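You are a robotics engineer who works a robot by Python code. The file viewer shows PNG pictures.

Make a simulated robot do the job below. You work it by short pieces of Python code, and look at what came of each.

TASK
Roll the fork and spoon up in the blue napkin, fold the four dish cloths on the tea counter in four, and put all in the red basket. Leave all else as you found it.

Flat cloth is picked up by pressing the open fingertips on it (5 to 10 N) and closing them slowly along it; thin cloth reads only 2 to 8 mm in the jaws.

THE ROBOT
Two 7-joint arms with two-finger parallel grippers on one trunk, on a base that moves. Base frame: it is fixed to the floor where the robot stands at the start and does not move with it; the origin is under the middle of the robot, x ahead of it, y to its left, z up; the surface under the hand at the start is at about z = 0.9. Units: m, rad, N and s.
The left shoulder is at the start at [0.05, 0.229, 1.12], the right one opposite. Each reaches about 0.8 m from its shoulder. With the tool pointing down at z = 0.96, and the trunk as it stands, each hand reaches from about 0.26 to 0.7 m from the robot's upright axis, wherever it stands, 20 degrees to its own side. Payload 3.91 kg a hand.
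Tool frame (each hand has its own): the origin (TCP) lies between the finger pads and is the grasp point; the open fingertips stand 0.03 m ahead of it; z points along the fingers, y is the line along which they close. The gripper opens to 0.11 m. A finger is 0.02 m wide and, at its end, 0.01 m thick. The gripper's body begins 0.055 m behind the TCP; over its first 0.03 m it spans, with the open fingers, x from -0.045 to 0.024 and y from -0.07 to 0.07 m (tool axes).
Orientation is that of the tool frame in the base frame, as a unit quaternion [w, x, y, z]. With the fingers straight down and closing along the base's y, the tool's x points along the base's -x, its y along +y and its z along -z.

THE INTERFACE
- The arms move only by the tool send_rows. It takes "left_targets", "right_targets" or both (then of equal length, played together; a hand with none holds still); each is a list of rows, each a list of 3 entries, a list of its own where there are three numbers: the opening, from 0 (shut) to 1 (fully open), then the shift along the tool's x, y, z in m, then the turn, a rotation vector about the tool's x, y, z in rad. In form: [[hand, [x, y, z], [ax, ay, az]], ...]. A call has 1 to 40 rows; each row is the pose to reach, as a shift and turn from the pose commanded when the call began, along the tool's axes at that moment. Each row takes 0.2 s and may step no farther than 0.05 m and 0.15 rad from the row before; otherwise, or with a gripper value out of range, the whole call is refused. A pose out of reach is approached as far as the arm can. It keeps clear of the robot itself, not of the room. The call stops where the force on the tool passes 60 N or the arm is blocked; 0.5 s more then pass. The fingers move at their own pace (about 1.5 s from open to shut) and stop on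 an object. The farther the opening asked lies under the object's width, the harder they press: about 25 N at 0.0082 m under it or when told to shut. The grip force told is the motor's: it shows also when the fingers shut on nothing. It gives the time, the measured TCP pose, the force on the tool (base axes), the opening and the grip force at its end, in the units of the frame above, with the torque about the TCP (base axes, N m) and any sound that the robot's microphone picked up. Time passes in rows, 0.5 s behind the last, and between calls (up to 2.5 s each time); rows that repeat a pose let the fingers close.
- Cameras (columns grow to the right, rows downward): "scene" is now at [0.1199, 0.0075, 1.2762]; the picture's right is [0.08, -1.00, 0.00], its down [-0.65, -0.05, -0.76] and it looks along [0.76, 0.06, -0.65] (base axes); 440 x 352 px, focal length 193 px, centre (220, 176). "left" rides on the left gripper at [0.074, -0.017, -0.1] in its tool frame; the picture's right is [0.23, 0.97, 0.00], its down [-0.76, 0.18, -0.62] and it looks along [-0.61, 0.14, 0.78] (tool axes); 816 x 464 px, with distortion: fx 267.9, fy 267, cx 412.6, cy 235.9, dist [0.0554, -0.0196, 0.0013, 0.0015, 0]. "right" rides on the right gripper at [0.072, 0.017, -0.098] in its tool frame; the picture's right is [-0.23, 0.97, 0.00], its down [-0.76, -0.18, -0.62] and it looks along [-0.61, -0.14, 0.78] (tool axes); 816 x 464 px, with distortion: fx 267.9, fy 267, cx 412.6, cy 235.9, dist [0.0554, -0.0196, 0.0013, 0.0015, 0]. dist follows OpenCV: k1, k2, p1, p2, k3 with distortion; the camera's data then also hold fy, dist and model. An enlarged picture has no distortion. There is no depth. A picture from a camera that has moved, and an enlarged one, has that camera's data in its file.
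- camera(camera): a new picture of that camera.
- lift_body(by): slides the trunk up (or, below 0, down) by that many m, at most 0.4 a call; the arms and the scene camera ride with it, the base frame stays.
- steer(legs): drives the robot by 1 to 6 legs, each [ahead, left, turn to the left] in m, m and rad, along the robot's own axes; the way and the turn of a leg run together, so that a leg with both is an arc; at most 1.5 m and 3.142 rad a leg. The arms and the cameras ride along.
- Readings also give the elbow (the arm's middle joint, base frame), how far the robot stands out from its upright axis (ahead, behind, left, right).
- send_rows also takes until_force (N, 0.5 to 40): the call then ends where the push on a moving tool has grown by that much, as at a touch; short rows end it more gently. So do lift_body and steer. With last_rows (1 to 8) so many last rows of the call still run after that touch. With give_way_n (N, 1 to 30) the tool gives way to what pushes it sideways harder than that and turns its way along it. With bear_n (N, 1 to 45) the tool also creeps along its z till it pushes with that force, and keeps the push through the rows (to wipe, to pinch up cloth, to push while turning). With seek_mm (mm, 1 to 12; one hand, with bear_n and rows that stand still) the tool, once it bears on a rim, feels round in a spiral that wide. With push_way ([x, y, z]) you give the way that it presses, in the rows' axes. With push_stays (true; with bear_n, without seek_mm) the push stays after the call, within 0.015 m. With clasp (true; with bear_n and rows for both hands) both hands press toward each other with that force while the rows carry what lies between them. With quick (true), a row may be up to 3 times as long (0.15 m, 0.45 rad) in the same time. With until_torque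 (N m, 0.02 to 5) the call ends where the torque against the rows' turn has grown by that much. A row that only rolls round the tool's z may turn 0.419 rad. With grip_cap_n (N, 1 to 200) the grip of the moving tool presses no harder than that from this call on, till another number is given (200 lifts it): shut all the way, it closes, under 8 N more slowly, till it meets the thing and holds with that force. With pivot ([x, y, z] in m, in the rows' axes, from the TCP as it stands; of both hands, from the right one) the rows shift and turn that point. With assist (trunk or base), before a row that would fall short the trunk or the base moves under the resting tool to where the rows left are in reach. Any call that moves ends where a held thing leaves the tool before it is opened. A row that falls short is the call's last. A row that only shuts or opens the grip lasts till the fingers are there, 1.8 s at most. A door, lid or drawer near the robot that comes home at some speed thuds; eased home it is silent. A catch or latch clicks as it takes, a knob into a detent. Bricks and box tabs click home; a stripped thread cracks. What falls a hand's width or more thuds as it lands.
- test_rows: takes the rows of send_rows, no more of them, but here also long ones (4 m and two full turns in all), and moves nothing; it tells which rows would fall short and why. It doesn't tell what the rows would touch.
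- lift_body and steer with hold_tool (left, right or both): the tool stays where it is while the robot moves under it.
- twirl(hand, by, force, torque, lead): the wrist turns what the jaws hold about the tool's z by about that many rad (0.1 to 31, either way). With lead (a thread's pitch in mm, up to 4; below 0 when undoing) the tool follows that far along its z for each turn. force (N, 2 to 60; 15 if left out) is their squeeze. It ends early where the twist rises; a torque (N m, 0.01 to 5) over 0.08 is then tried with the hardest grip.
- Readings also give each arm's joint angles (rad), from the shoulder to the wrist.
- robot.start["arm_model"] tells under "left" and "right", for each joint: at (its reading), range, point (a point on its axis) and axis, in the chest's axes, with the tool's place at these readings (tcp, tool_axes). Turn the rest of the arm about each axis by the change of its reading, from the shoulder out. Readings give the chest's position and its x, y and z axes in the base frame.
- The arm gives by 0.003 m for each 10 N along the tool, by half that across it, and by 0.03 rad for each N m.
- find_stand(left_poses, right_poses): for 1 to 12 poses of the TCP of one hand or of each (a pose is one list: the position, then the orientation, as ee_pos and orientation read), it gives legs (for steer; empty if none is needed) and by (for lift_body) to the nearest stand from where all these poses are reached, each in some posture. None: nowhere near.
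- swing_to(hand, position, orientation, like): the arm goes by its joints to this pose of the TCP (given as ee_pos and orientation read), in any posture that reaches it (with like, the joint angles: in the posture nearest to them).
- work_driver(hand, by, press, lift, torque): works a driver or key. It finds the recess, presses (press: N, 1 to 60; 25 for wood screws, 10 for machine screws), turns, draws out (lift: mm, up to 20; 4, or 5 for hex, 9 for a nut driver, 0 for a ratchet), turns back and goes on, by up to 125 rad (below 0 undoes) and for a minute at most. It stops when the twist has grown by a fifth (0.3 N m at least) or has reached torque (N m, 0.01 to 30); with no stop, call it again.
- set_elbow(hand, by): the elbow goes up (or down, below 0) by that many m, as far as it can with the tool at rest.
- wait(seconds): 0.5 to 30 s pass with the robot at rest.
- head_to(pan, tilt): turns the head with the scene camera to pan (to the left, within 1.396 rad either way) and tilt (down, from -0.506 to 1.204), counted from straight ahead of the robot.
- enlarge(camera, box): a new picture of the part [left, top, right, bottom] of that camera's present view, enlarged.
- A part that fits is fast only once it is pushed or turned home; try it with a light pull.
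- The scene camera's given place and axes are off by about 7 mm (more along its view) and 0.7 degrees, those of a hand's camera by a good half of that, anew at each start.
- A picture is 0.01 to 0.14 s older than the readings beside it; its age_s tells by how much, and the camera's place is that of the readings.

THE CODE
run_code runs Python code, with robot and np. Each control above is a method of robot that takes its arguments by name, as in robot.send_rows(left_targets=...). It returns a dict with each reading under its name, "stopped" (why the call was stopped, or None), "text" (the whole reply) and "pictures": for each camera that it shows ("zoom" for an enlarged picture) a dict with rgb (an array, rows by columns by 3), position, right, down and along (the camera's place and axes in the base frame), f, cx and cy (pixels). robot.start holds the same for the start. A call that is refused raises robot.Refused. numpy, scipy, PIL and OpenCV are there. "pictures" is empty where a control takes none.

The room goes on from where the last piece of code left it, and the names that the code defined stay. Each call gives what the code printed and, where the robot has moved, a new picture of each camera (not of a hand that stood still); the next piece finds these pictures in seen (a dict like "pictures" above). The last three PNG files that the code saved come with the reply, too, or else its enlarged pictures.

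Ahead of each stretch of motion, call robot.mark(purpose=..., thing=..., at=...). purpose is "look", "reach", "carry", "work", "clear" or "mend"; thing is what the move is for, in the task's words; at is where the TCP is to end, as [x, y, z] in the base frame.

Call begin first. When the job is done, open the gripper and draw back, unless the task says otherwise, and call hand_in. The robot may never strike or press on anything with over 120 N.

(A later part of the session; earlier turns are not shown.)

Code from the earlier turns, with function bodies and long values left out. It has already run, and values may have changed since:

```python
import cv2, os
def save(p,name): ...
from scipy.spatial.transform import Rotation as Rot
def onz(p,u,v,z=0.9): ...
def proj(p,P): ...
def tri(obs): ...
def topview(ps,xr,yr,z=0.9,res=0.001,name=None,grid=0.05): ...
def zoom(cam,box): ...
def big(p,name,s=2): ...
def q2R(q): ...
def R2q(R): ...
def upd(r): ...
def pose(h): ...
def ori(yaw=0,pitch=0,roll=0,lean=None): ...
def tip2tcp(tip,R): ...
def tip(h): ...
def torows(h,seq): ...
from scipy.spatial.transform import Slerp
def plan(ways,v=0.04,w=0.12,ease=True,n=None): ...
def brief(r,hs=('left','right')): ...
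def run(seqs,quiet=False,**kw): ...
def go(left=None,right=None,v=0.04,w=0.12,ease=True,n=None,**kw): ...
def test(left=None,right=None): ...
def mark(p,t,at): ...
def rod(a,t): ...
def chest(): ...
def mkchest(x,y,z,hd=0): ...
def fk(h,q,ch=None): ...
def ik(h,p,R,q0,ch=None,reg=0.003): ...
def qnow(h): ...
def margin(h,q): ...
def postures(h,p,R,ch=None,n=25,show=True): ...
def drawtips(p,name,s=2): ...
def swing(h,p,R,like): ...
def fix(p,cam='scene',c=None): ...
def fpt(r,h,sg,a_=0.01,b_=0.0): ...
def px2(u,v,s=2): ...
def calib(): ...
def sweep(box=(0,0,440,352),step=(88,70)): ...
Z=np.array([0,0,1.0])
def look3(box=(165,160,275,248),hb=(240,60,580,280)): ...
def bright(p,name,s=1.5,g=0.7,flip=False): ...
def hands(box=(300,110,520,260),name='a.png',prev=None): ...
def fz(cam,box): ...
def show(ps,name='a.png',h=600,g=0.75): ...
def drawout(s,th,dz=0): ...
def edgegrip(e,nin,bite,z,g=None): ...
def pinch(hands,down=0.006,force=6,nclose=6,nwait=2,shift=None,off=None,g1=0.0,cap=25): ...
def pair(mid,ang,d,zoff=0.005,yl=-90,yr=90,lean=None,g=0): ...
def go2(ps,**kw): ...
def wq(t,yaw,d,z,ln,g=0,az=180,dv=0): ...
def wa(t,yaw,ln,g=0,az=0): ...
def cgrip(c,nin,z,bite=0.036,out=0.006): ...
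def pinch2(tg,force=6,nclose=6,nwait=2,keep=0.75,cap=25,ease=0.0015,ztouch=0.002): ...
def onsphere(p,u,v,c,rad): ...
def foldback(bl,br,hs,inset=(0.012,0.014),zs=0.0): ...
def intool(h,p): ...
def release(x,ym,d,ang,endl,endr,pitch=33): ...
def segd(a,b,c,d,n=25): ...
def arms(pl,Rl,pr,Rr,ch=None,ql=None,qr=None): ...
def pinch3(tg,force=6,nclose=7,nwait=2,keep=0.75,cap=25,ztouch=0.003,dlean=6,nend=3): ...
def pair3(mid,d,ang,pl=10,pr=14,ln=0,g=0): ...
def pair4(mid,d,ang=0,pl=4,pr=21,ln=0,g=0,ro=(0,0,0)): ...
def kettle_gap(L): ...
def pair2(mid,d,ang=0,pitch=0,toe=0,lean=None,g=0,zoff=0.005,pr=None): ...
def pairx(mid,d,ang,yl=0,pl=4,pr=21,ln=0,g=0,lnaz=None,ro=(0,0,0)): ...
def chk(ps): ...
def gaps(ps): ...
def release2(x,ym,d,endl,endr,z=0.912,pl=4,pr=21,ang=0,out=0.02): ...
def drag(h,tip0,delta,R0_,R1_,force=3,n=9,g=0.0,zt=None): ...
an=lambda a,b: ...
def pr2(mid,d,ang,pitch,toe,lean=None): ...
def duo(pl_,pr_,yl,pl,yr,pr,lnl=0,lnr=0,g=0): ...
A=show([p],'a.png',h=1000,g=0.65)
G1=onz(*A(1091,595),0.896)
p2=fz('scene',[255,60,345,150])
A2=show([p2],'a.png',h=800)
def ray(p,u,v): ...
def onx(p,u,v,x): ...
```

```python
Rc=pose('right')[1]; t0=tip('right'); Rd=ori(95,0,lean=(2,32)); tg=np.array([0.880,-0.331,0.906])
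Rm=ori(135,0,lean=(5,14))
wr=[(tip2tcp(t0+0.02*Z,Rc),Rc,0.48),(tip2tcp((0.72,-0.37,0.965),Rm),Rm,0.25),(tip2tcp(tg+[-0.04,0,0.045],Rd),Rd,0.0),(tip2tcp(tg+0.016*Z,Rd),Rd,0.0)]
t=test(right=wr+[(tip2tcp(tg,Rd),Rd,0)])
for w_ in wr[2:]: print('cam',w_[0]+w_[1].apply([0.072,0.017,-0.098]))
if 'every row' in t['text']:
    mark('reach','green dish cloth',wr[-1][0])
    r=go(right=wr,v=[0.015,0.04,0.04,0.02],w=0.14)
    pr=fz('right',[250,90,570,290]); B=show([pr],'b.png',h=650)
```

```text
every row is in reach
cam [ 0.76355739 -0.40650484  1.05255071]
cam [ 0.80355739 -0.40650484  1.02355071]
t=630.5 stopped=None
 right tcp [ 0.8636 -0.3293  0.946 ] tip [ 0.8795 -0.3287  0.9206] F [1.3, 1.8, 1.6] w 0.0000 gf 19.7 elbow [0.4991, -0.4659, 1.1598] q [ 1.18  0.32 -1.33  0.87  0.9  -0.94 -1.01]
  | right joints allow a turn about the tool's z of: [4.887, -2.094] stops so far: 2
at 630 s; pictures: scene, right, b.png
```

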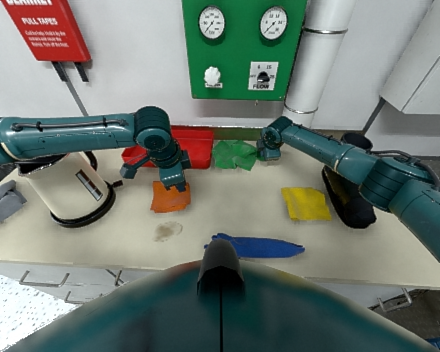

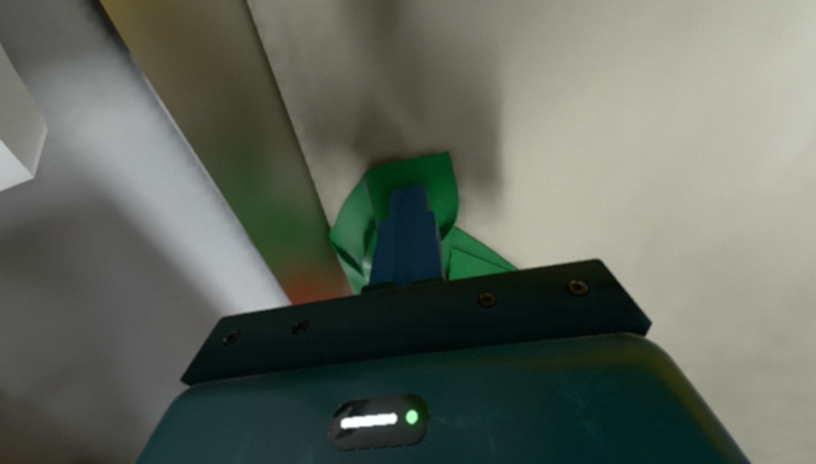

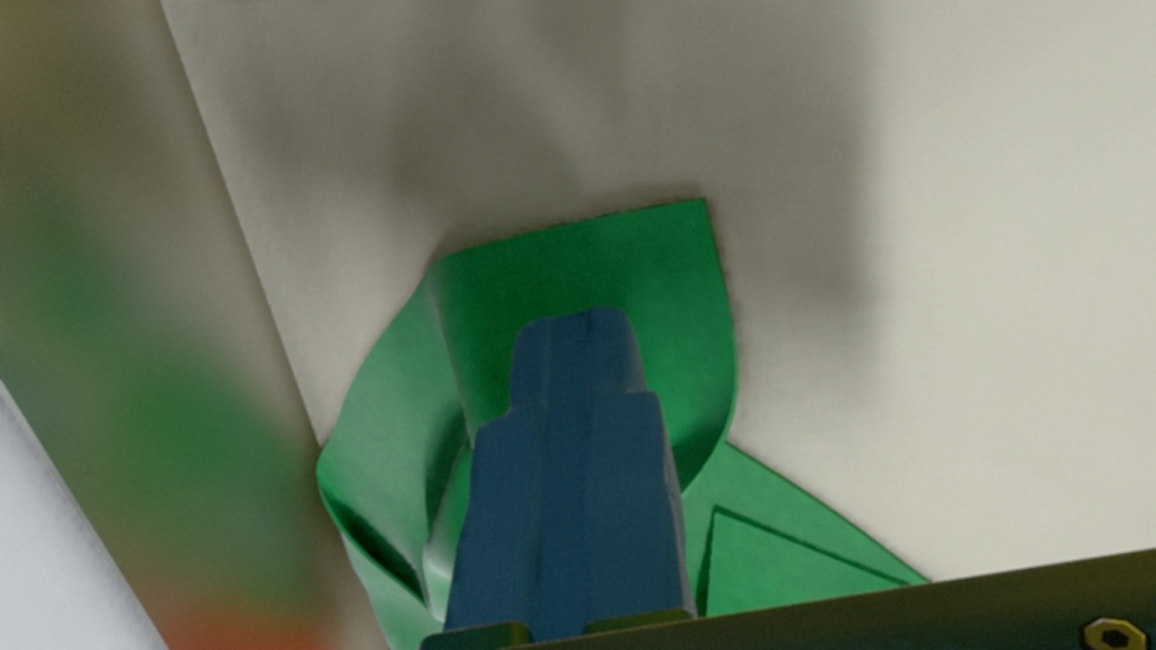

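```python
g1=onz(*B(705,198),0.901); print(g1)
tg=np.array([g1[0]+0.023,g1[1]+0.014,0.899])
r=go(right=[(tip2tcp(tg+0.012*Z,Rd),Rd,0),(tip2tcp(tg,Rd),Rd,0)],v=0.005,until_force=3)
t0=tip('right'); Rd2=ori(105,0,lean=(5,20))
def drag2(h,delta,R1,g,n=9,force=3.5):
    t0=tip(h); Rc=pose(h)[1]; s=[]
    for k in range(1,n+1):
        f=(1-np.cos(np.pi*k/n))/2; Rk=Slerp([0,1],Rot.concatenate([Rc,R1]))(f)
        s.append((tip2tcp(t0+np.array(delta)*f,Rk),Rk,g))
    return run({h:s},bear_n=force,push_way=[float(x) for x in Rc.inv().apply([0,0,-1])])
if r['stopped']:
    mark('work','green dish cloth',tip2tcp(t0+[-0.13,0.012,0],Rd2))
    try: r=drag2('right',(-0.13,0.012,-0.0015),Rd2,0.0)
    except robot.Refused as e: print('refused',e)
pr=fz('right',[200,90,570,320]); B=show([pr],'b.png',h=650)
```

```text
[ 0.8653621  -0.35126141  0.901     ]
t=632.4 stopped=stopped in row 7 (right hand): the force on the tool changed by as much as was asked; the commanded pose now lies on the row's line, as far along as the tool got
 right tcp [ 0.8728 -0.3378  0.9312] tip [ 0.8887 -0.3372  0.9058] F [1.3, 2.0, 2.4] w 0.0000 gf 20.1 elbow [0.5012, -0.453, 1.155] q [ 1.17  0.28 -1.32  0.75  0.92 -0.88 -1.08]
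  | right joints allow a turn about the tool's z of: [4.712, -1.92] stops so far: 2 stopped in row 7 (right hand): the force on the tool changed by as much as was asked; the commanded pose now lies on the row's line, as far along as the tool got
t=634.7 stopped=None
 right tcp [ 0.7493 -0.3263  0.9359] tip [ 0.7595 -0.3254  0.9077] F [1.0, 1.2, 1.3] w 0.0000 gf 19.3 elbow [0.465, -0.5349, 1.1511] q [ 1.11  0.56 -1.35  1.4   0.95 -1.22 -0.97]
  | right joints allow a turn about the tool's z of: [4.887, -2.094] stops so far: 2
at 635 s; pictures: scene, right, b.png
```

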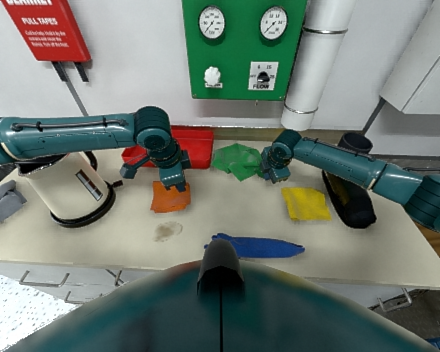

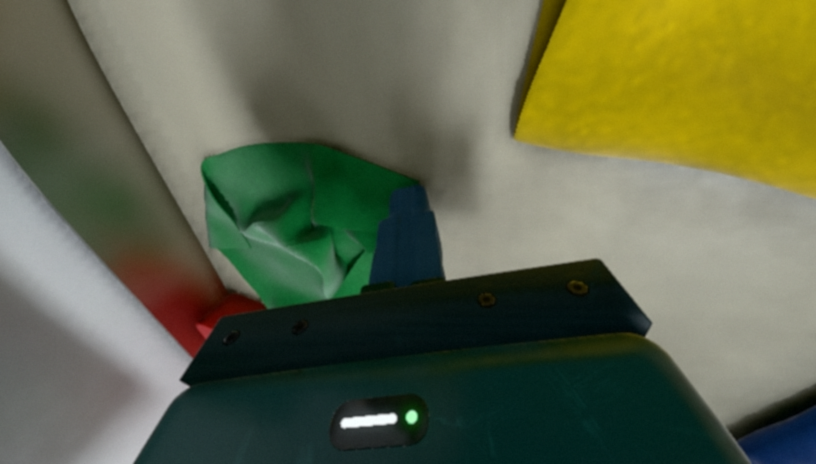

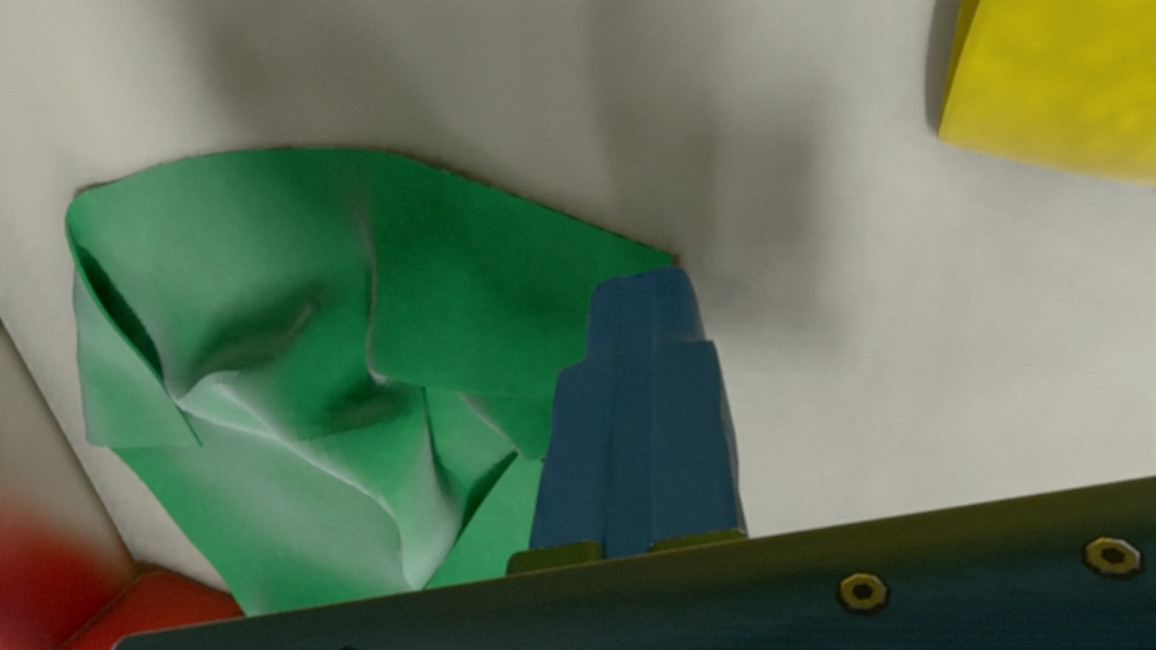

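```python
g1=onz(*B(678,258),0.901); print(g1,an(g1,onz(*B(400,152),0.901)))
p=fz('scene',[204,130,300,200]); A=show([p],'a.png',h=900,g=0.65)
```

```text
[ 0.75664435 -0.33608364  0.901     ] -10.7
at 635 s; pictures: a.png
```

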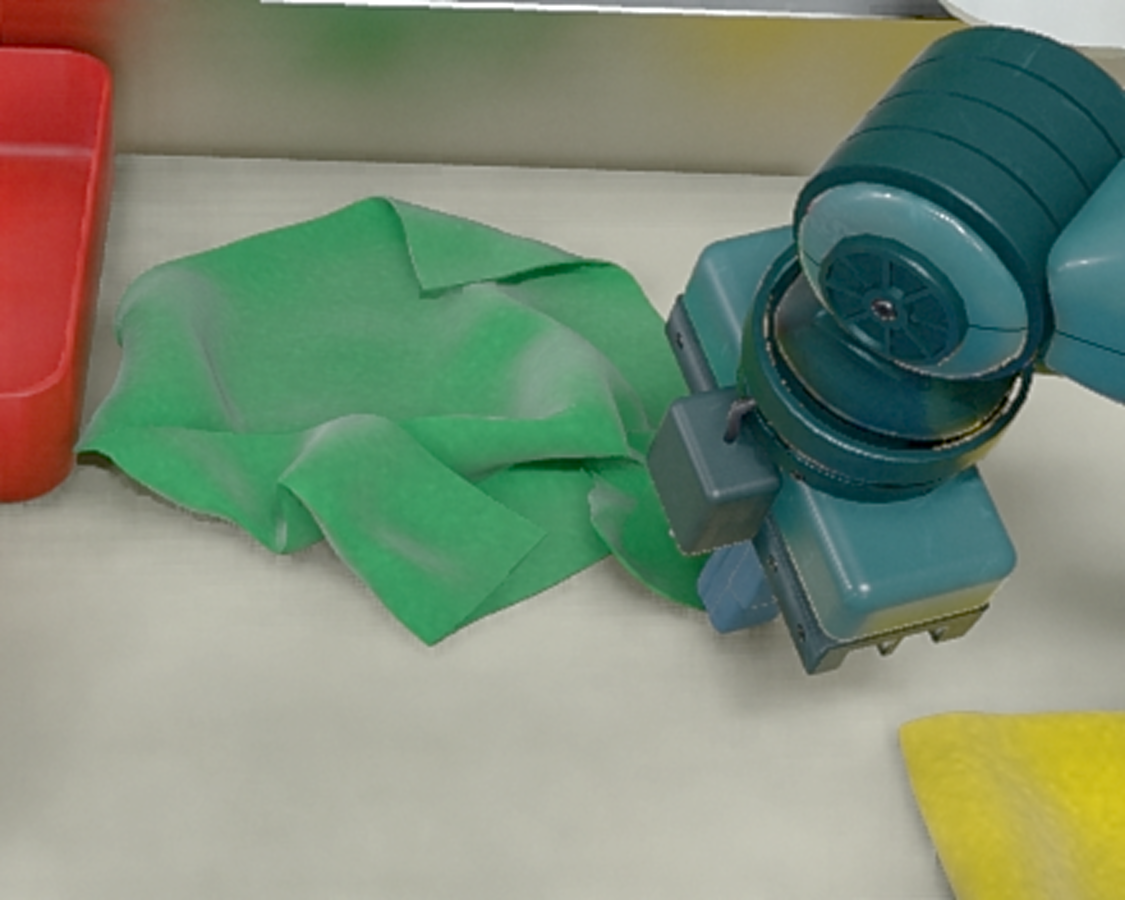

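```python
tR,gR,nR=cgrip(g1,32,0.899,bite=0.028,out=0.007); RR=ori(122,-2,lean=(32,3))
Rc=pose('right')[1]; t0=tip('right')
wr=[(tip2tcp(t0+0.013*Z,Rc),Rc,0.08),(tip2tcp(tR+0.02*Z,RR),RR,gR),(tip2tcp(tR+0.012*Z,RR),RR,gR)]
mark('reach','green dish cloth',wr[-1][0])
r=go(right=wr,v=[0.012,0.02,0.008],w=0.11)
pr=fz('right',[300,110,520,260]); B=show([pr],'b.png',h=600); print(tR)
```

```text
t=636.5 stopped=None
 right tcp [ 0.763  -0.3302  0.941 ] tip [ 0.7649 -0.3302  0.9111] F [0.6, 0.7, 1.7] w 0.0355 gf 0.1 elbow [0.496, -0.4859, 1.1691] q [ 1.21  0.39 -1.35  1.02  1.21 -1.41 -1.51]
  | right joints allow a turn about the tool's z of: [5.236, -1.396] stops so far: 2
[ 0.76554885 -0.33051948  0.899     ]
at 637 s; pictures: scene, right, b.png
```

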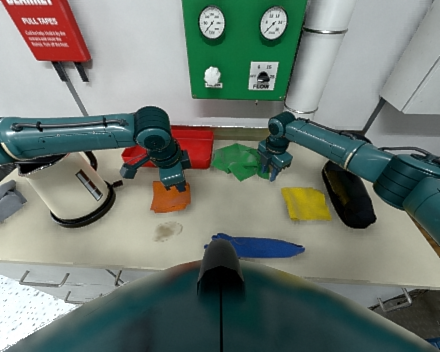

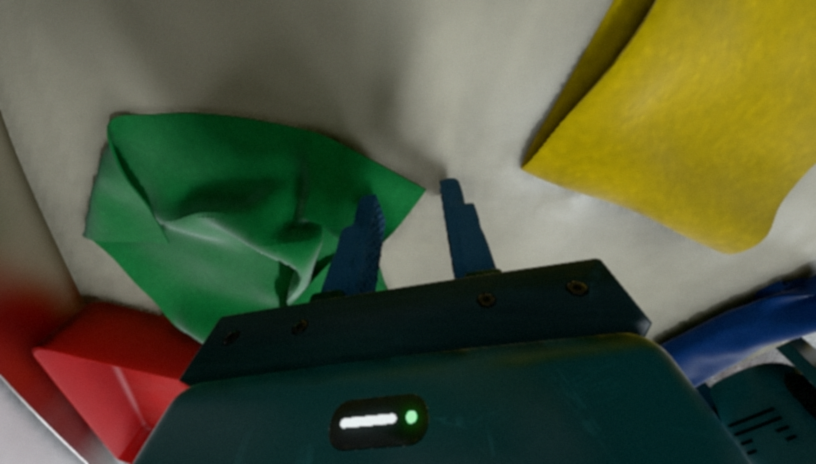

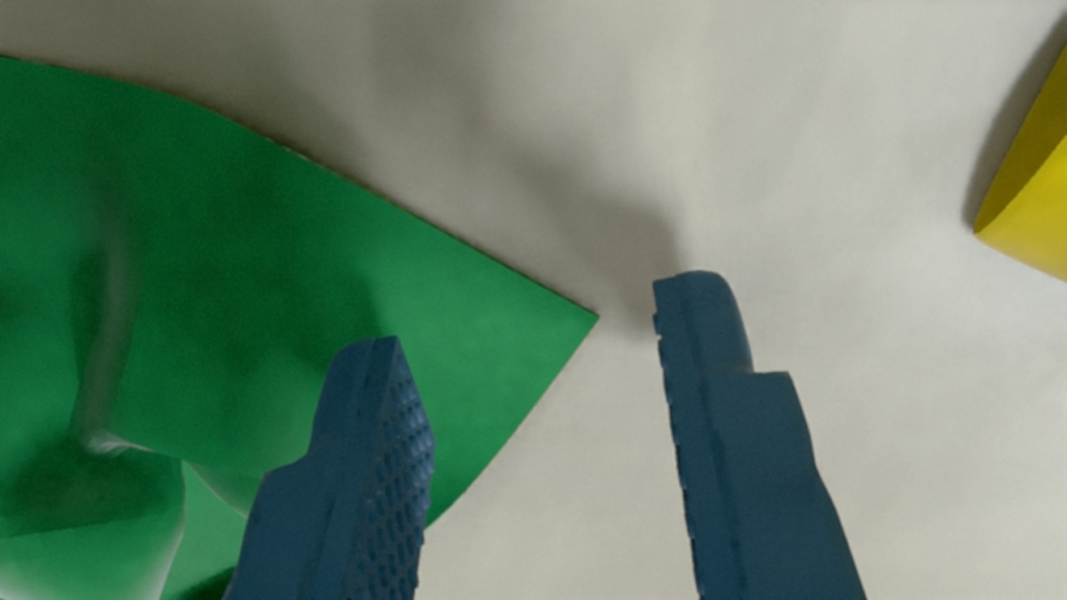

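```python
g1=onz(*B(599,316),0.901); print(g1)
tR,gR_,nR=cgrip(g1,32,0.899,bite=0.029,out=0.006)
r=pinch3({'right':(tR,RR,nR)},nclose=6,keep=0.3,dlean=1,ztouch=0.002)
pr=fz('right',[300,110,520,260]); B=show([pr],'b.png',h=500)
if 0.0013<r['right_grip_width']<0.003 and r['right_grip_force']>15:
    t0=tip('right'); R1=ori(112,4); R2=ori(90,12)
    wr=[(tip2tcp(t0+[-0.012,0,0.025],RR),RR,0),(tip2tcp((0.69,-0.315,1.06),R1),R1,0),(tip2tcp((0.63,-0.30,1.20),R2),R2,0),(tip2tcp((0.61,-0.30,1.262),R2),R2,0)]
    t=test(right=wr)
    if 'every row' in t['text']:
        mark('work','green dish cloth',wr[-1][0])
        r=go(right=wr,v=[0.015,0.035,0.035,0.025])
        p=fz('scene',[170,80,370,250]); A=show([p],'a.png',h=900,g=0.65)
```

```text
[ 0.75854284 -0.33639361  0.901     ]
t=639.3 stopped=None
 right tcp [ 0.7712 -0.3274  0.931 ] tip [ 0.7733 -0.3273  0.9011] F [-0.5, 0.2, 7.0] w 0.0018 gf 25.1 elbow [0.4991, -0.474, 1.1659] q [ 1.2   0.35 -1.35  0.94  1.2  -1.38 -1.55]
  | right joints allow a turn about the tool's z of: [4.712, -1.396] stops so far: 2
every row is in reach
t=642.8 stopped=None
 right tcp [ 0.6077 -0.3061  1.2881] tip [ 0.6078 -0.2999  1.2587] F [-0.5, 0.1, 0.5] w 0.0018 gf 24.7 elbow [0.4589, -0.5709, 1.341] q [ 1.84  0.7  -1.27  1.66  1.94 -1.83 -0.48]
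  | right joints allow a turn about the tool's z of: [3.665, -2.443] stops so far: 2
at 643 s; pictures: scene, right, b.png, a.png
```

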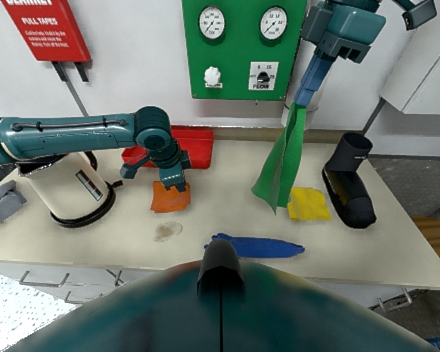

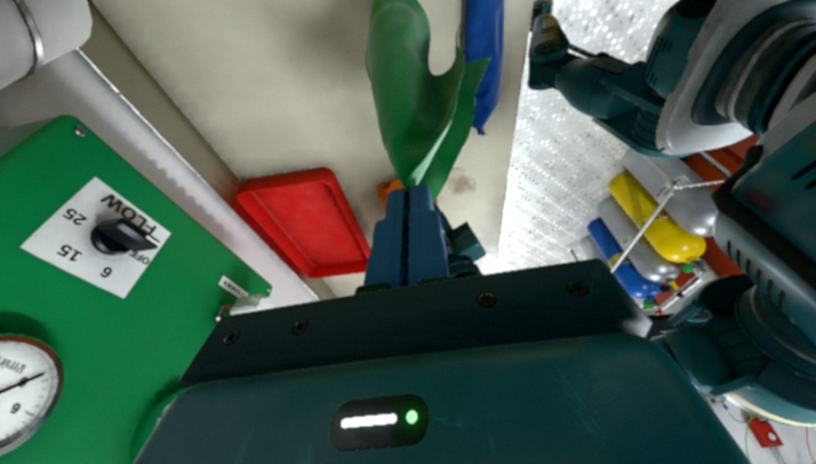

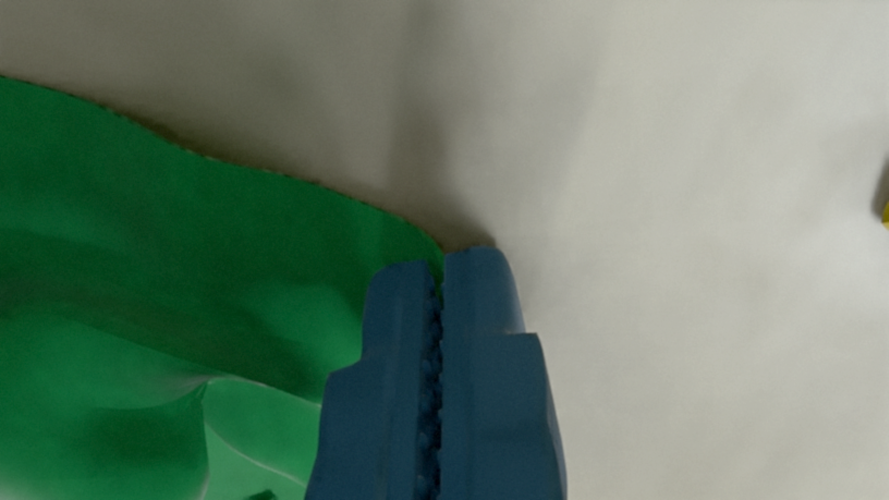

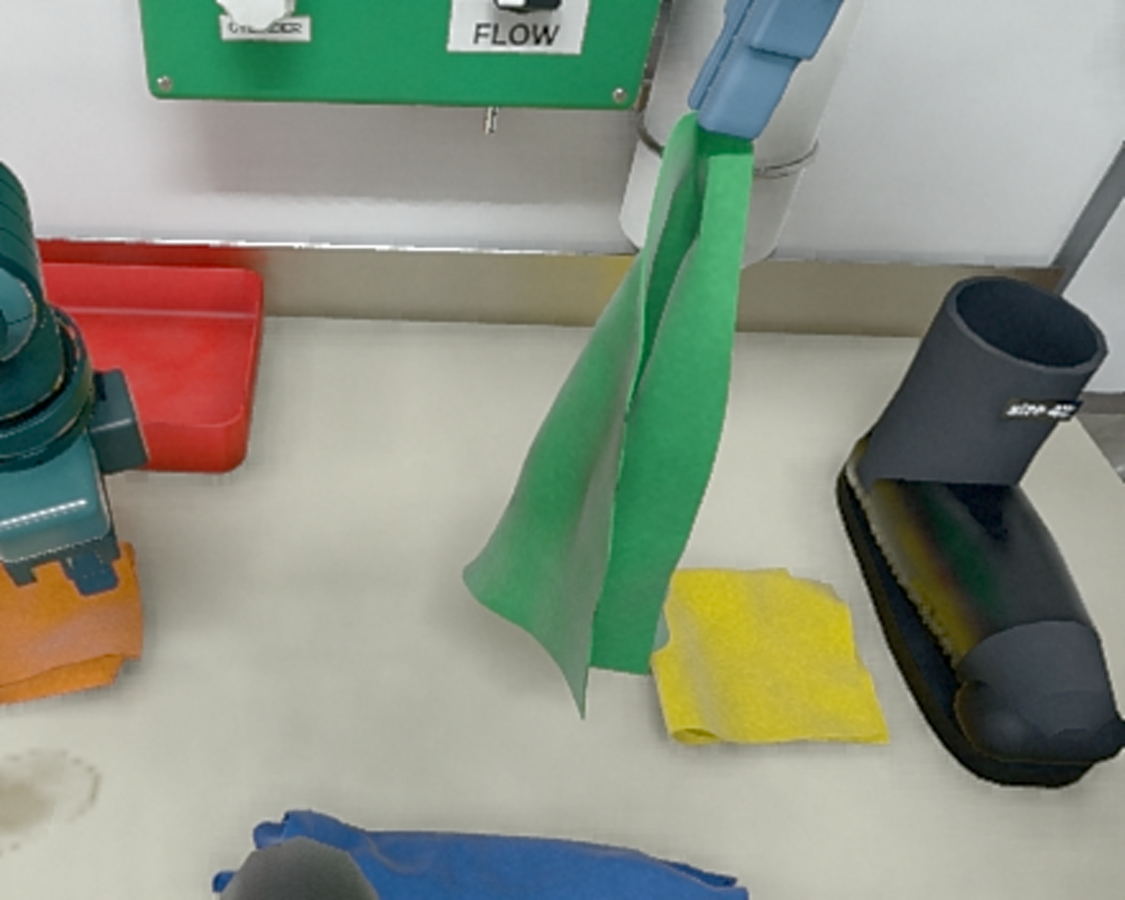

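```python
pr=fz('right',[320,0,560,200]); pl=fix(robot.camera(camera='left')['pictures']['left'],'left')
p=fz('scene',[240,160,315,225])
B=show([pr,p],'b.png',h=560,g=0.65); show([pl],'c.png',h=600)
```

```text
at 646 s; pictures: b.png, c.png
```

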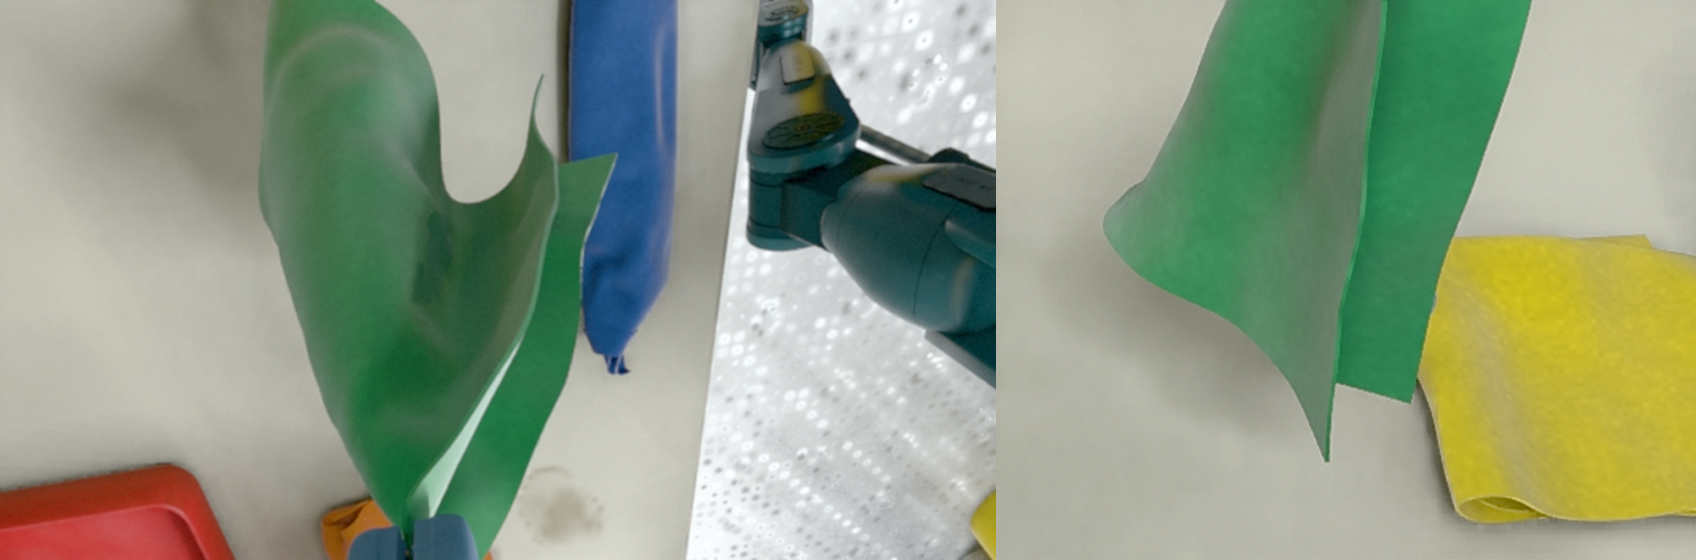

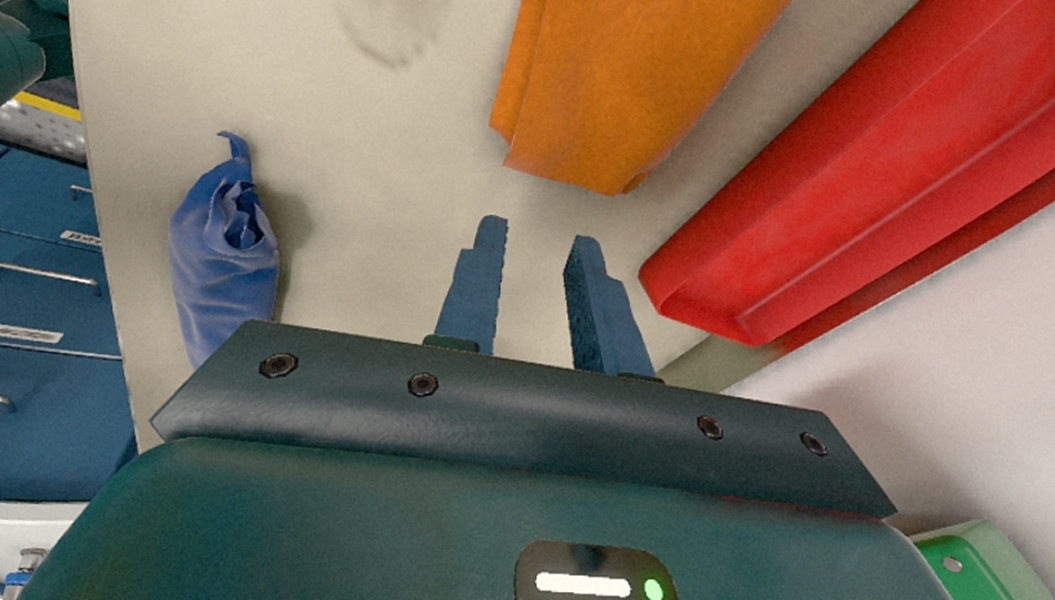

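```python
G2=tri([B(618,153),B(1328,461)]); G3=tri([B(542,73),B(1411,403)]); print(G2,G3,np.linalg.norm(G2[0]-tip('right')),np.linalg.norm(G3[0]-tip('right')))
def match(obsA,ptsB,pB):
    # nearest ray pair between one observation and a polyline in another picture
    best=None
    for a,b in zip(ptsB[:-1],ptsB[1:]):
        for s in np.linspace(0,1,21):
            uv=np.array(a)*(1-s)+np.array(b)*s; X,e=tri([obsA,pB(*uv)])
            if best is None or e[0]<best[1]: best=(X,e[0],uv)
    return best
sideS=[(1328,461),(1338,370),(1362,240),(1380,60),(1383,0)]
botS=[(1328,461),(1300,400),(1270,350),(1230,315),(1160,285),(1115,250),(1103,225)]
for uv in [(600,200),(582,260),(578,320)]: print('side',match(B(*uv),sideS,B))
for uv in [(590,158),(562,164)]: print('bottom',match(B(*uv),botS,B))
```

```text
(array([ 0.5238299 , -0.28528731,  1.03461933]), [np.float64(0.0005621749203406752), np.float64(0.0005621749203405441)]) (array([ 0.54828276, -0.31487515,  1.02632084]), [np.float64(0.0009224323277916143), np.float64(0.0009224323277915294)]) 0.23977507056615596 0.24037742508254545
side (array([ 0.5382253 , -0.2848021 ,  1.07255786]), np.float64(0.00014852164570796887), array([1345.2,  331. ]))
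side (array([ 0.55184797, -0.28412329,  1.11304713]), np.float64(8.196955880472371e-05), array([1367.4,  186. ]))
side (array([ 0.55862157, -0.2809462 ,  1.14350131]), np.float64(0.00023856661454276109), array([1378.2,   78. ]))
bottom (array([ 0.53441103, -0.28470549,  1.03228561]), np.float64(0.0001866301199222158), array([1314. ,  430.5]))
bottom (array([ 0.54460807, -0.28415676,  1.02901428]), np.float64(0.00010806686152272102), array([1302.8,  406.1]))
at 646 s; pictures: none, as the robot has not moved
```

```python
tR0=tip('right'); rel=G2[0]-tR0; rz=Rot.from_euler('z',-80,degrees=True); tR1=np.array([0.61,-0.275,1.295]); g2=tR1+rz.apply(rel); print(g2)
R1=ori(10,12); Rm=ori(50,12); u=np.array([np.cos(np.radians(-80)),np.sin(np.radians(-80)),0])
RLh=ori(-80,88); Rlm=ori(-78,45,lean=(-10,6))
wl=[(tip2tcp((0.612,-0.075,1.06),Rlm),Rlm,0.25),(tip2tcp(g2-u*0.055+0.008*Z,RLh),RLh,0.27)]
wr=[(tip2tcp((0.61,-0.287,1.28),Rm),Rm,0),(tip2tcp(tR1,R1),R1,0)]
print(gaps(list(zip(wl,wr)))); t=test(wl,wr)
if 'every row' in t['text']:
    mark('reach','green dish cloth',wl[-1][0])
    r=go(wl,wr,v=0.025,w=0.11)
    p=fz('scene',[170,80,330,220]); pl=fz('left',[280,60,560,280]); B=show([p,pl],'b.png',h=620,g=0.65)
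```

```text
[ 0.60985256 -0.18978083  1.07088004]
[(np.float64(0.446), np.float64(0.157), np.float64(0.0)), (np.float64(0.483), np.float64(0.134), np.float64(0.0))]
every row is in reach
t=650.4 stopped=None
 left tcp [ 0.5957 -0.1056  1.08  ] tip [ 0.6008 -0.1351  1.079 ] F [-0.1, -0.8, -0.1] w 0.0300 gf 0.1 elbow [0.35, 0.2931, 1.0949] q [ 0.59  0.85 -0.94  1.89  2.45 -0.57 -1.5 ]
 right tcp [ 0.6042 -0.276   1.3239] tip [ 0.6103 -0.2749  1.2945] F [0.6, 0.9, 0.7] w 0.0018 gf 24.7 elbow [0.4561, -0.54, 1.3991] q [ 2.06  0.58 -1.42  1.69  1.87 -1.81  1.  ]
  | left joints allow a turn about the tool's z of: [1.92, -4.712] right joints allow a turn about the tool's z of: [2.094, -4.014] stops so far: 2
at 651 s; pictures: scene, right, left, b.png
```

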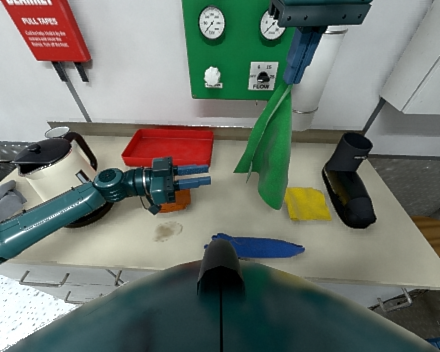

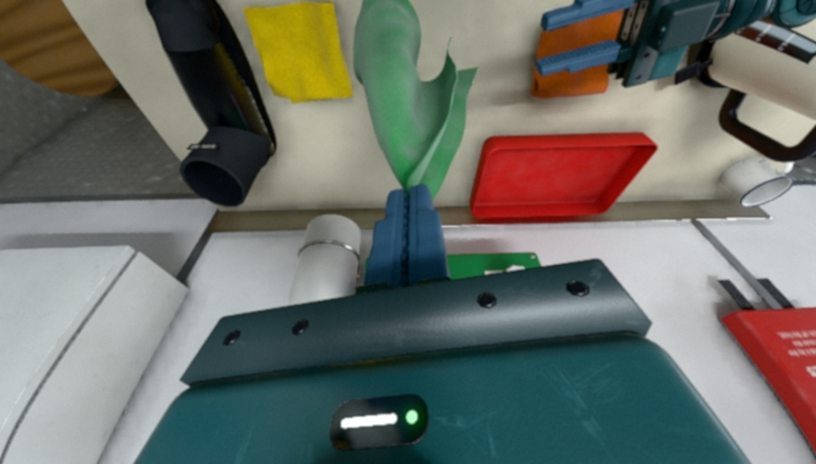

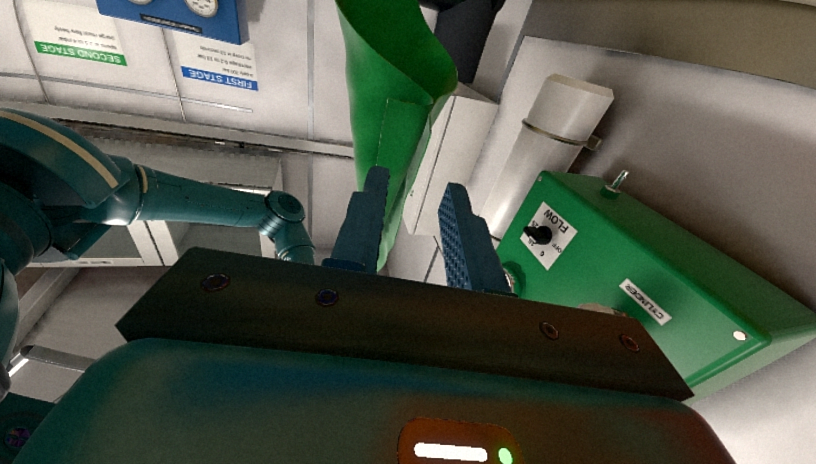

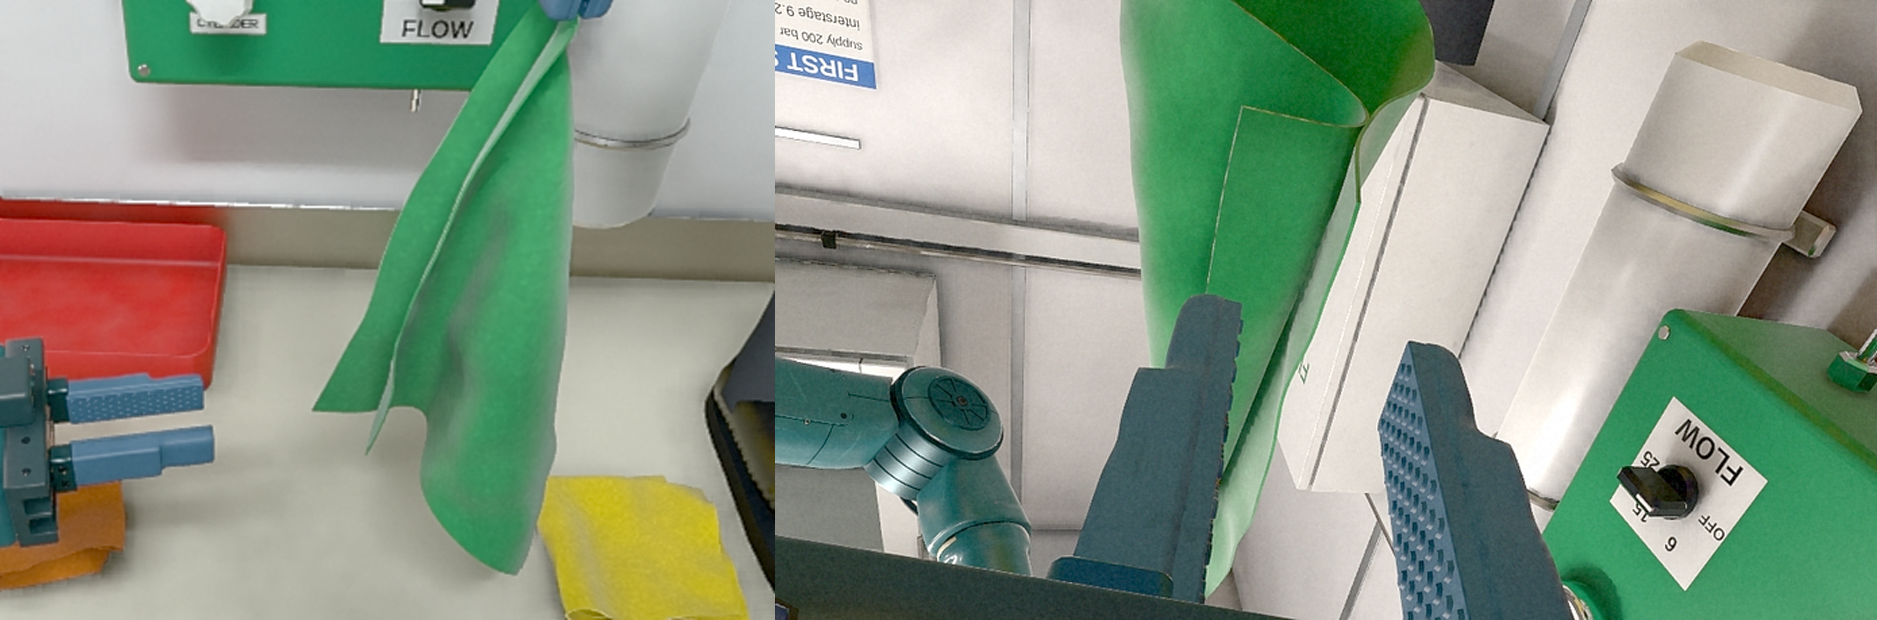

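```python
print(tri([B(313,409),B(1360,203)]))
p=fz('scene',[200,140,290,215]); pl=fz('left',[360,80,500,240]); pr=fz('right',[420,20,640,120]); B=show([p,pl],'b.png',h=620,g=0.65); B2=show([pr],'c.png',h=500)
```

```text
(array([ 0.62200828, -0.19264786,  1.0648454 ]), [np.float64(0.003142553146709985), np.float64(0.003142553146709831)])
at 652 s; pictures: b.png, c.png
```

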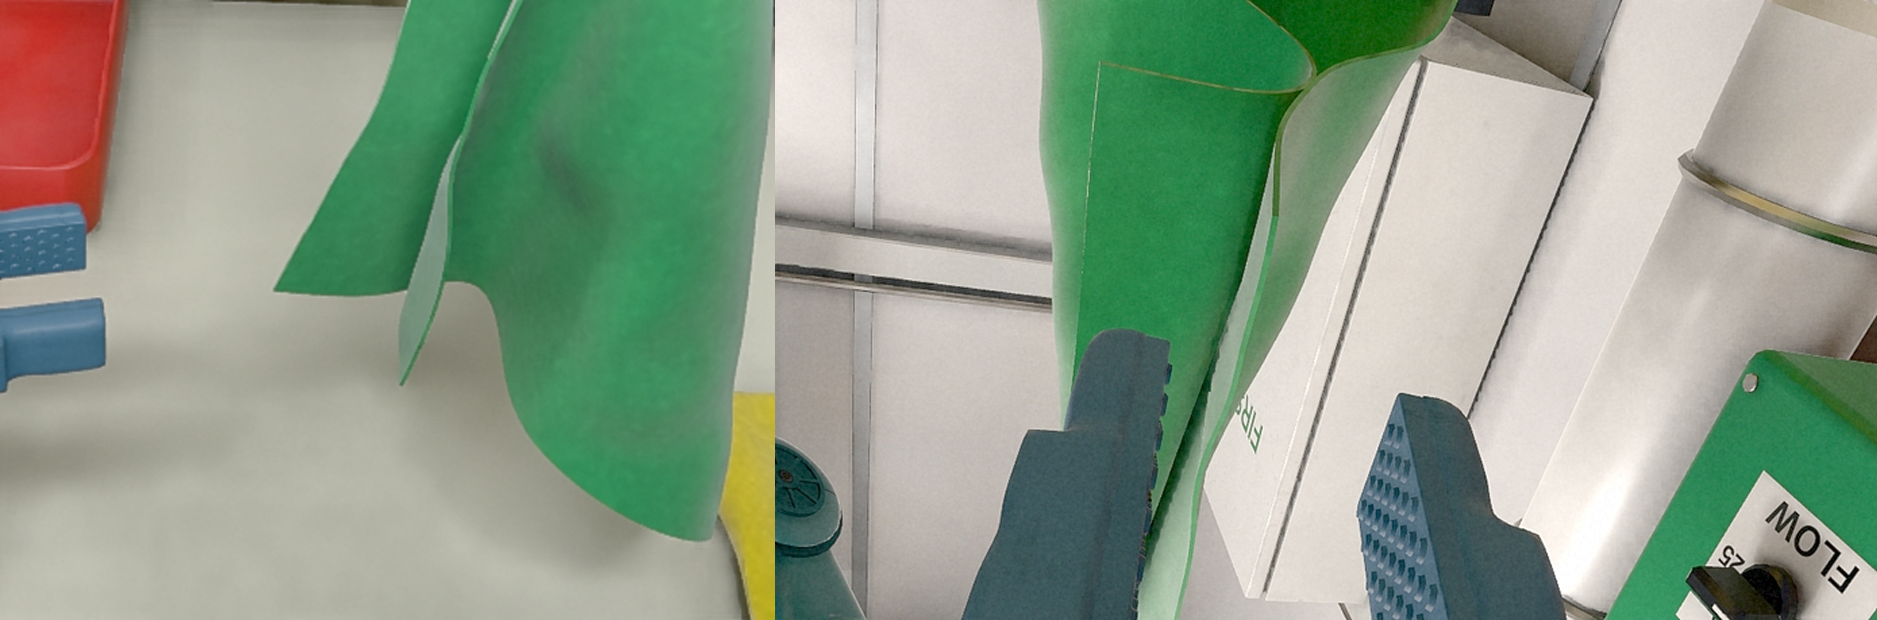

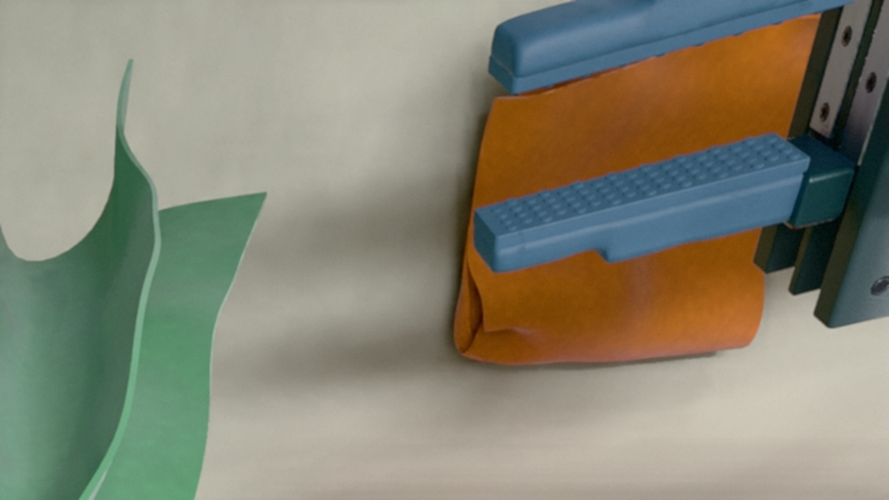

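```python
c3=tri([B(274,290),B(1276,216),B2(266,193)]); print(c3)
csr=tri([B(274,290),B2(266,193)]); print('corner s+r',csr)
fu=tri([B(85,222),B2(496,236)]); fl=tri([B(86,268),B2(475,209)]); print(fu,fl)
P,R=pose('left'); print('model',P+R.apply([-0.01,0.015,0.03]),P+R.apply([0.01,0.015,0.03]),P+R.apply([-0.01,-0.015,0.03]))
print('other corner',tri([B(402,385),B(1100,62),B2(131,60)]))
print('left+scene',tri([B(274,290),B(1276,216)]),'left+right',tri([B2(266,193),B(1276,216)]))
```

```text
(array([ 0.61177737, -0.18645967,  1.06707588]), [np.float64(0.0017489508173105118), np.float64(0.004120534419314948), np.float64(0.0024986040442561146)])
corner s+r (array([ 0.61328214, -0.1858026 ,  1.0684562 ]), [np.float64(0.0005363869006402798), np.float64(0.0005363869006401252)])
(array([ 0.62046689, -0.12985428,  1.08933993]), [np.float64(6.203221291328705e-05), np.float64(6.20322129132049e-05)]) (array([ 0.61982238, -0.12926617,  1.07084959]), [np.float64(0.00029465896408535435), np.float64(0.0002946589640853444)])
model [ 0.61566707 -0.13290483  1.0889868 ] [ 0.61556872 -0.13223079  1.0689984 ] [ 0.58611102 -0.13804674  1.08895883]
other corner (array([ 0.58288962, -0.22258253,  1.05615627]), [np.float64(0.002463565004339866), np.float64(0.005129211528422648), np.float64(0.00314778194425176)])
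left+scene (array([ 0.6106629 , -0.18727415,  1.06687552]), [np.float64(0.0028857733617952126), np.float64(0.0028857733617950773)]) left+right (array([ 0.61118483, -0.18602497,  1.06586816]), [np.float64(0.003250575791026958), np.float64(0.0032505757910267336)])
at 652 s; pictures: none, as the robot has not moved
```

```python
cg=np.array([0.609,-0.189,1.077]); tg=cg+u*0.022
wl=[(tip2tcp(cg-u*0.015,RLh),RLh,0.24),(tip2tcp(tg,RLh),RLh,0.22)]
mark('reach','green dish cloth',wl[-1][0])
r=go(left=wl,v=[0.018,0.012],quiet=True)
pl0=fz('left',[340,100,500,240]); p0=fz('scene',[200,140,290,215])
show([p0,pl0],'b.png',h=620,g=0.65);
```

```text
at 654 s; pictures: scene, left, b.png
```

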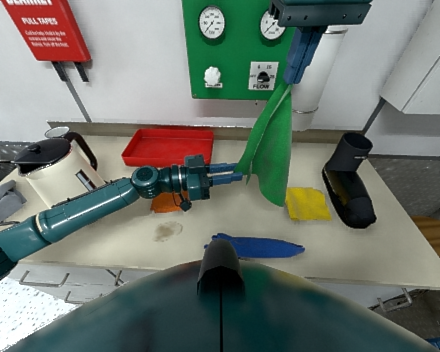

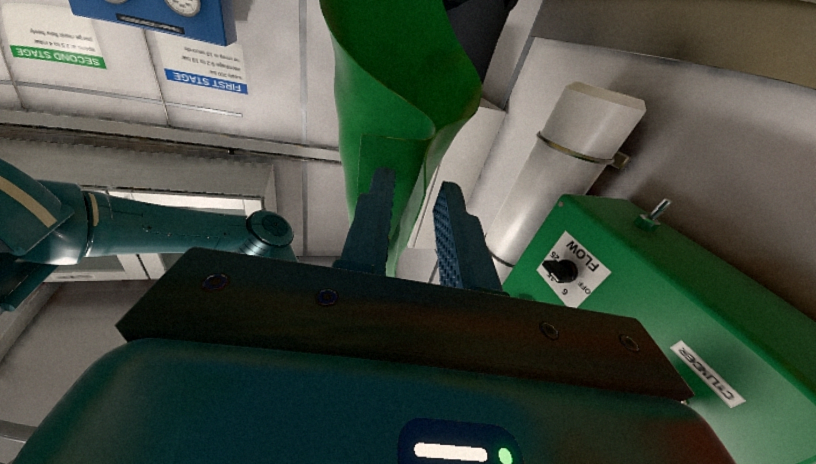

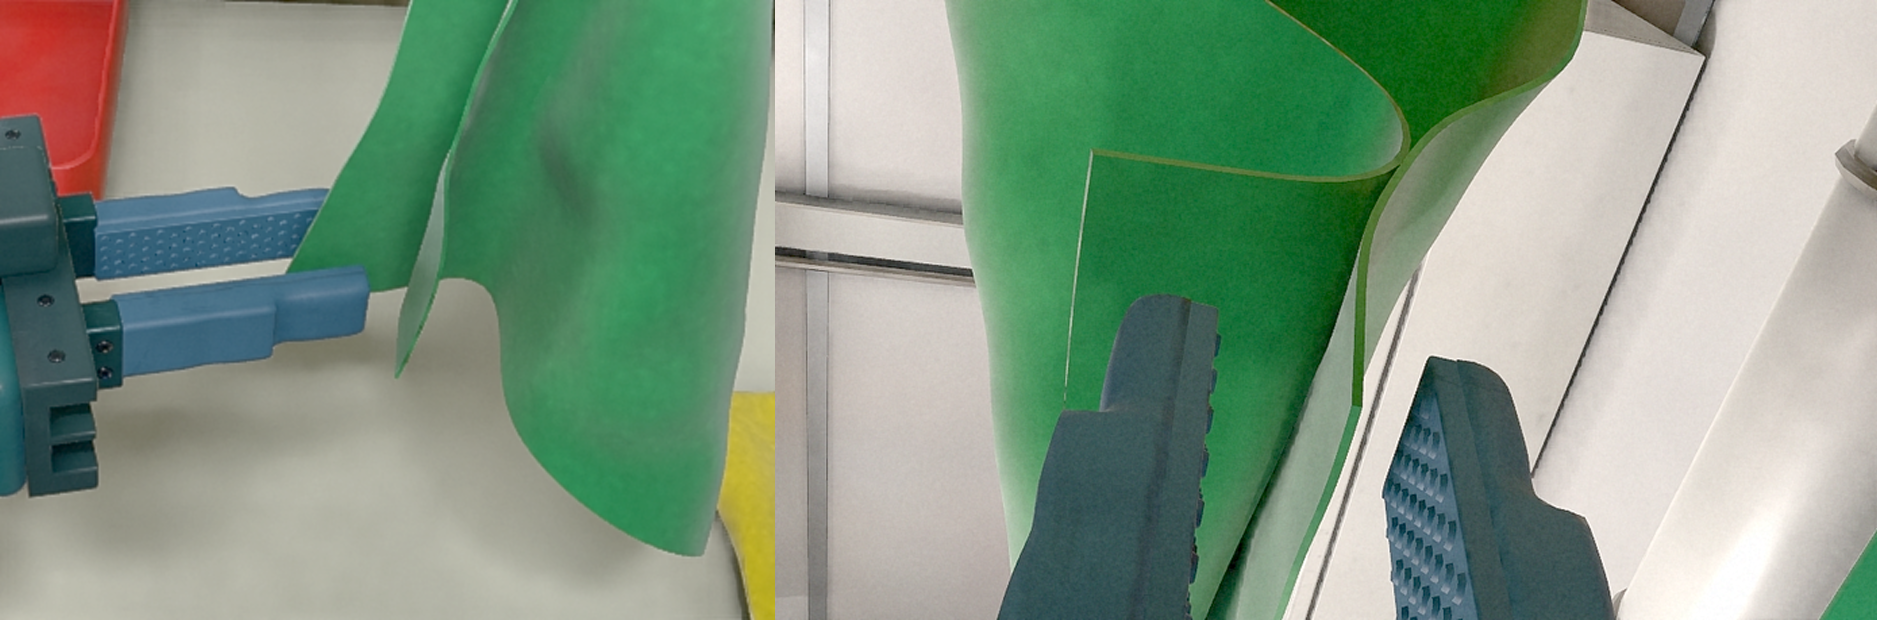

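```python
P,R=pose('left'); r=run({'left':[(P,R,0.1),(P,R,0.0)]},grip_cap_n=25)
def spread(mid,d,tilt,yl,pl,yr,pr,az=90):
    e=np.array([np.cos(np.radians(az))*np.cos(np.radians(tilt)),np.sin(np.radians(az))*np.cos(np.radians(tilt)),-np.sin(np.radians(tilt))]); m=np.array(mid)
    Rl=ori(yl,pl); Rr=ori(yr,pr)
    return (tip2tcp(m+e*d/2,Rl),Rl,0),(tip2tcp(m-e*d/2+0.004*Z,Rr),Rr,0)
path=[spread((0.603,-0.235,1.197),0.219,52,-84,70,40,16),spread((0.58,-0.222,1.20),0.219,26,-87,48,68,24),spread((0.548,-0.21,1.185),0.221,0,-90,28,90,33)]
print(gaps(path)); t=test([p[0] for p in path],[p[1] for p in path])
if 'every row' in t['text'] and 0.0011<r['left_grip_width']<0.003:
    mark('work','green dish cloth',path[-1][0][0])
    r=go2(path,v=0.025,w=0.11)
    p=fz('scene',[160,110,340,260]); A=show([p],'c.png',h=700,g=0.65)
    hands(box=(200,0,620,240),name='b.png');
```

```text
t=655.2 stopped=None
 left tcp [ 0.6068 -0.1816  1.0778] tip [ 0.6121 -0.2111  1.0768] F [0.0, -0.7, 0.0] w 0.0019 gf 24.5 elbow [0.396, 0.2481, 1.0849] q [ 0.73  0.66 -1.11  1.83  2.33 -0.4  -1.39]
  | left joints allow a turn about the tool's z of: [1.92, -4.712] stops so far: 2
[(np.float64(0.424), np.float64(0.144), np.float64(0.0)), (np.float64(0.407), np.float64(0.197), np.float64(0.0)), (np.float64(0.388), np.float64(0.241), np.float64(0.0))]
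every row is in reach
t=658.9 stopped=None
 left tcp [ 0.5486 -0.086   1.2119] tip [ 0.5485 -0.1     1.1853] F [0.2, -0.4, -0.1] w 0.0019 gf 24.8 elbow [0.4372, 0.2791, 1.343] q [ 1.9   0.8  -1.57  2.03  2.04 -1.22 -0.34]
 right tcp [ 0.5477 -0.3372  1.2147] tip [ 0.5478 -0.3208  1.1895] F [-2.0, 0.5, 0.2] w 0.0018 gf 25.1 elbow [0.3669, -0.66, 1.2752] q [ 1.56  1.13 -1.2   2.06  2.07 -1.42 -0.59]
  | left joints allow a turn about the tool's z of: [2.793, -4.014] right joints allow a turn about the tool's z of: [3.665, -2.443] stops so far: 2
at 660 s; pictures: scene, right, left, c.png, b.png
```

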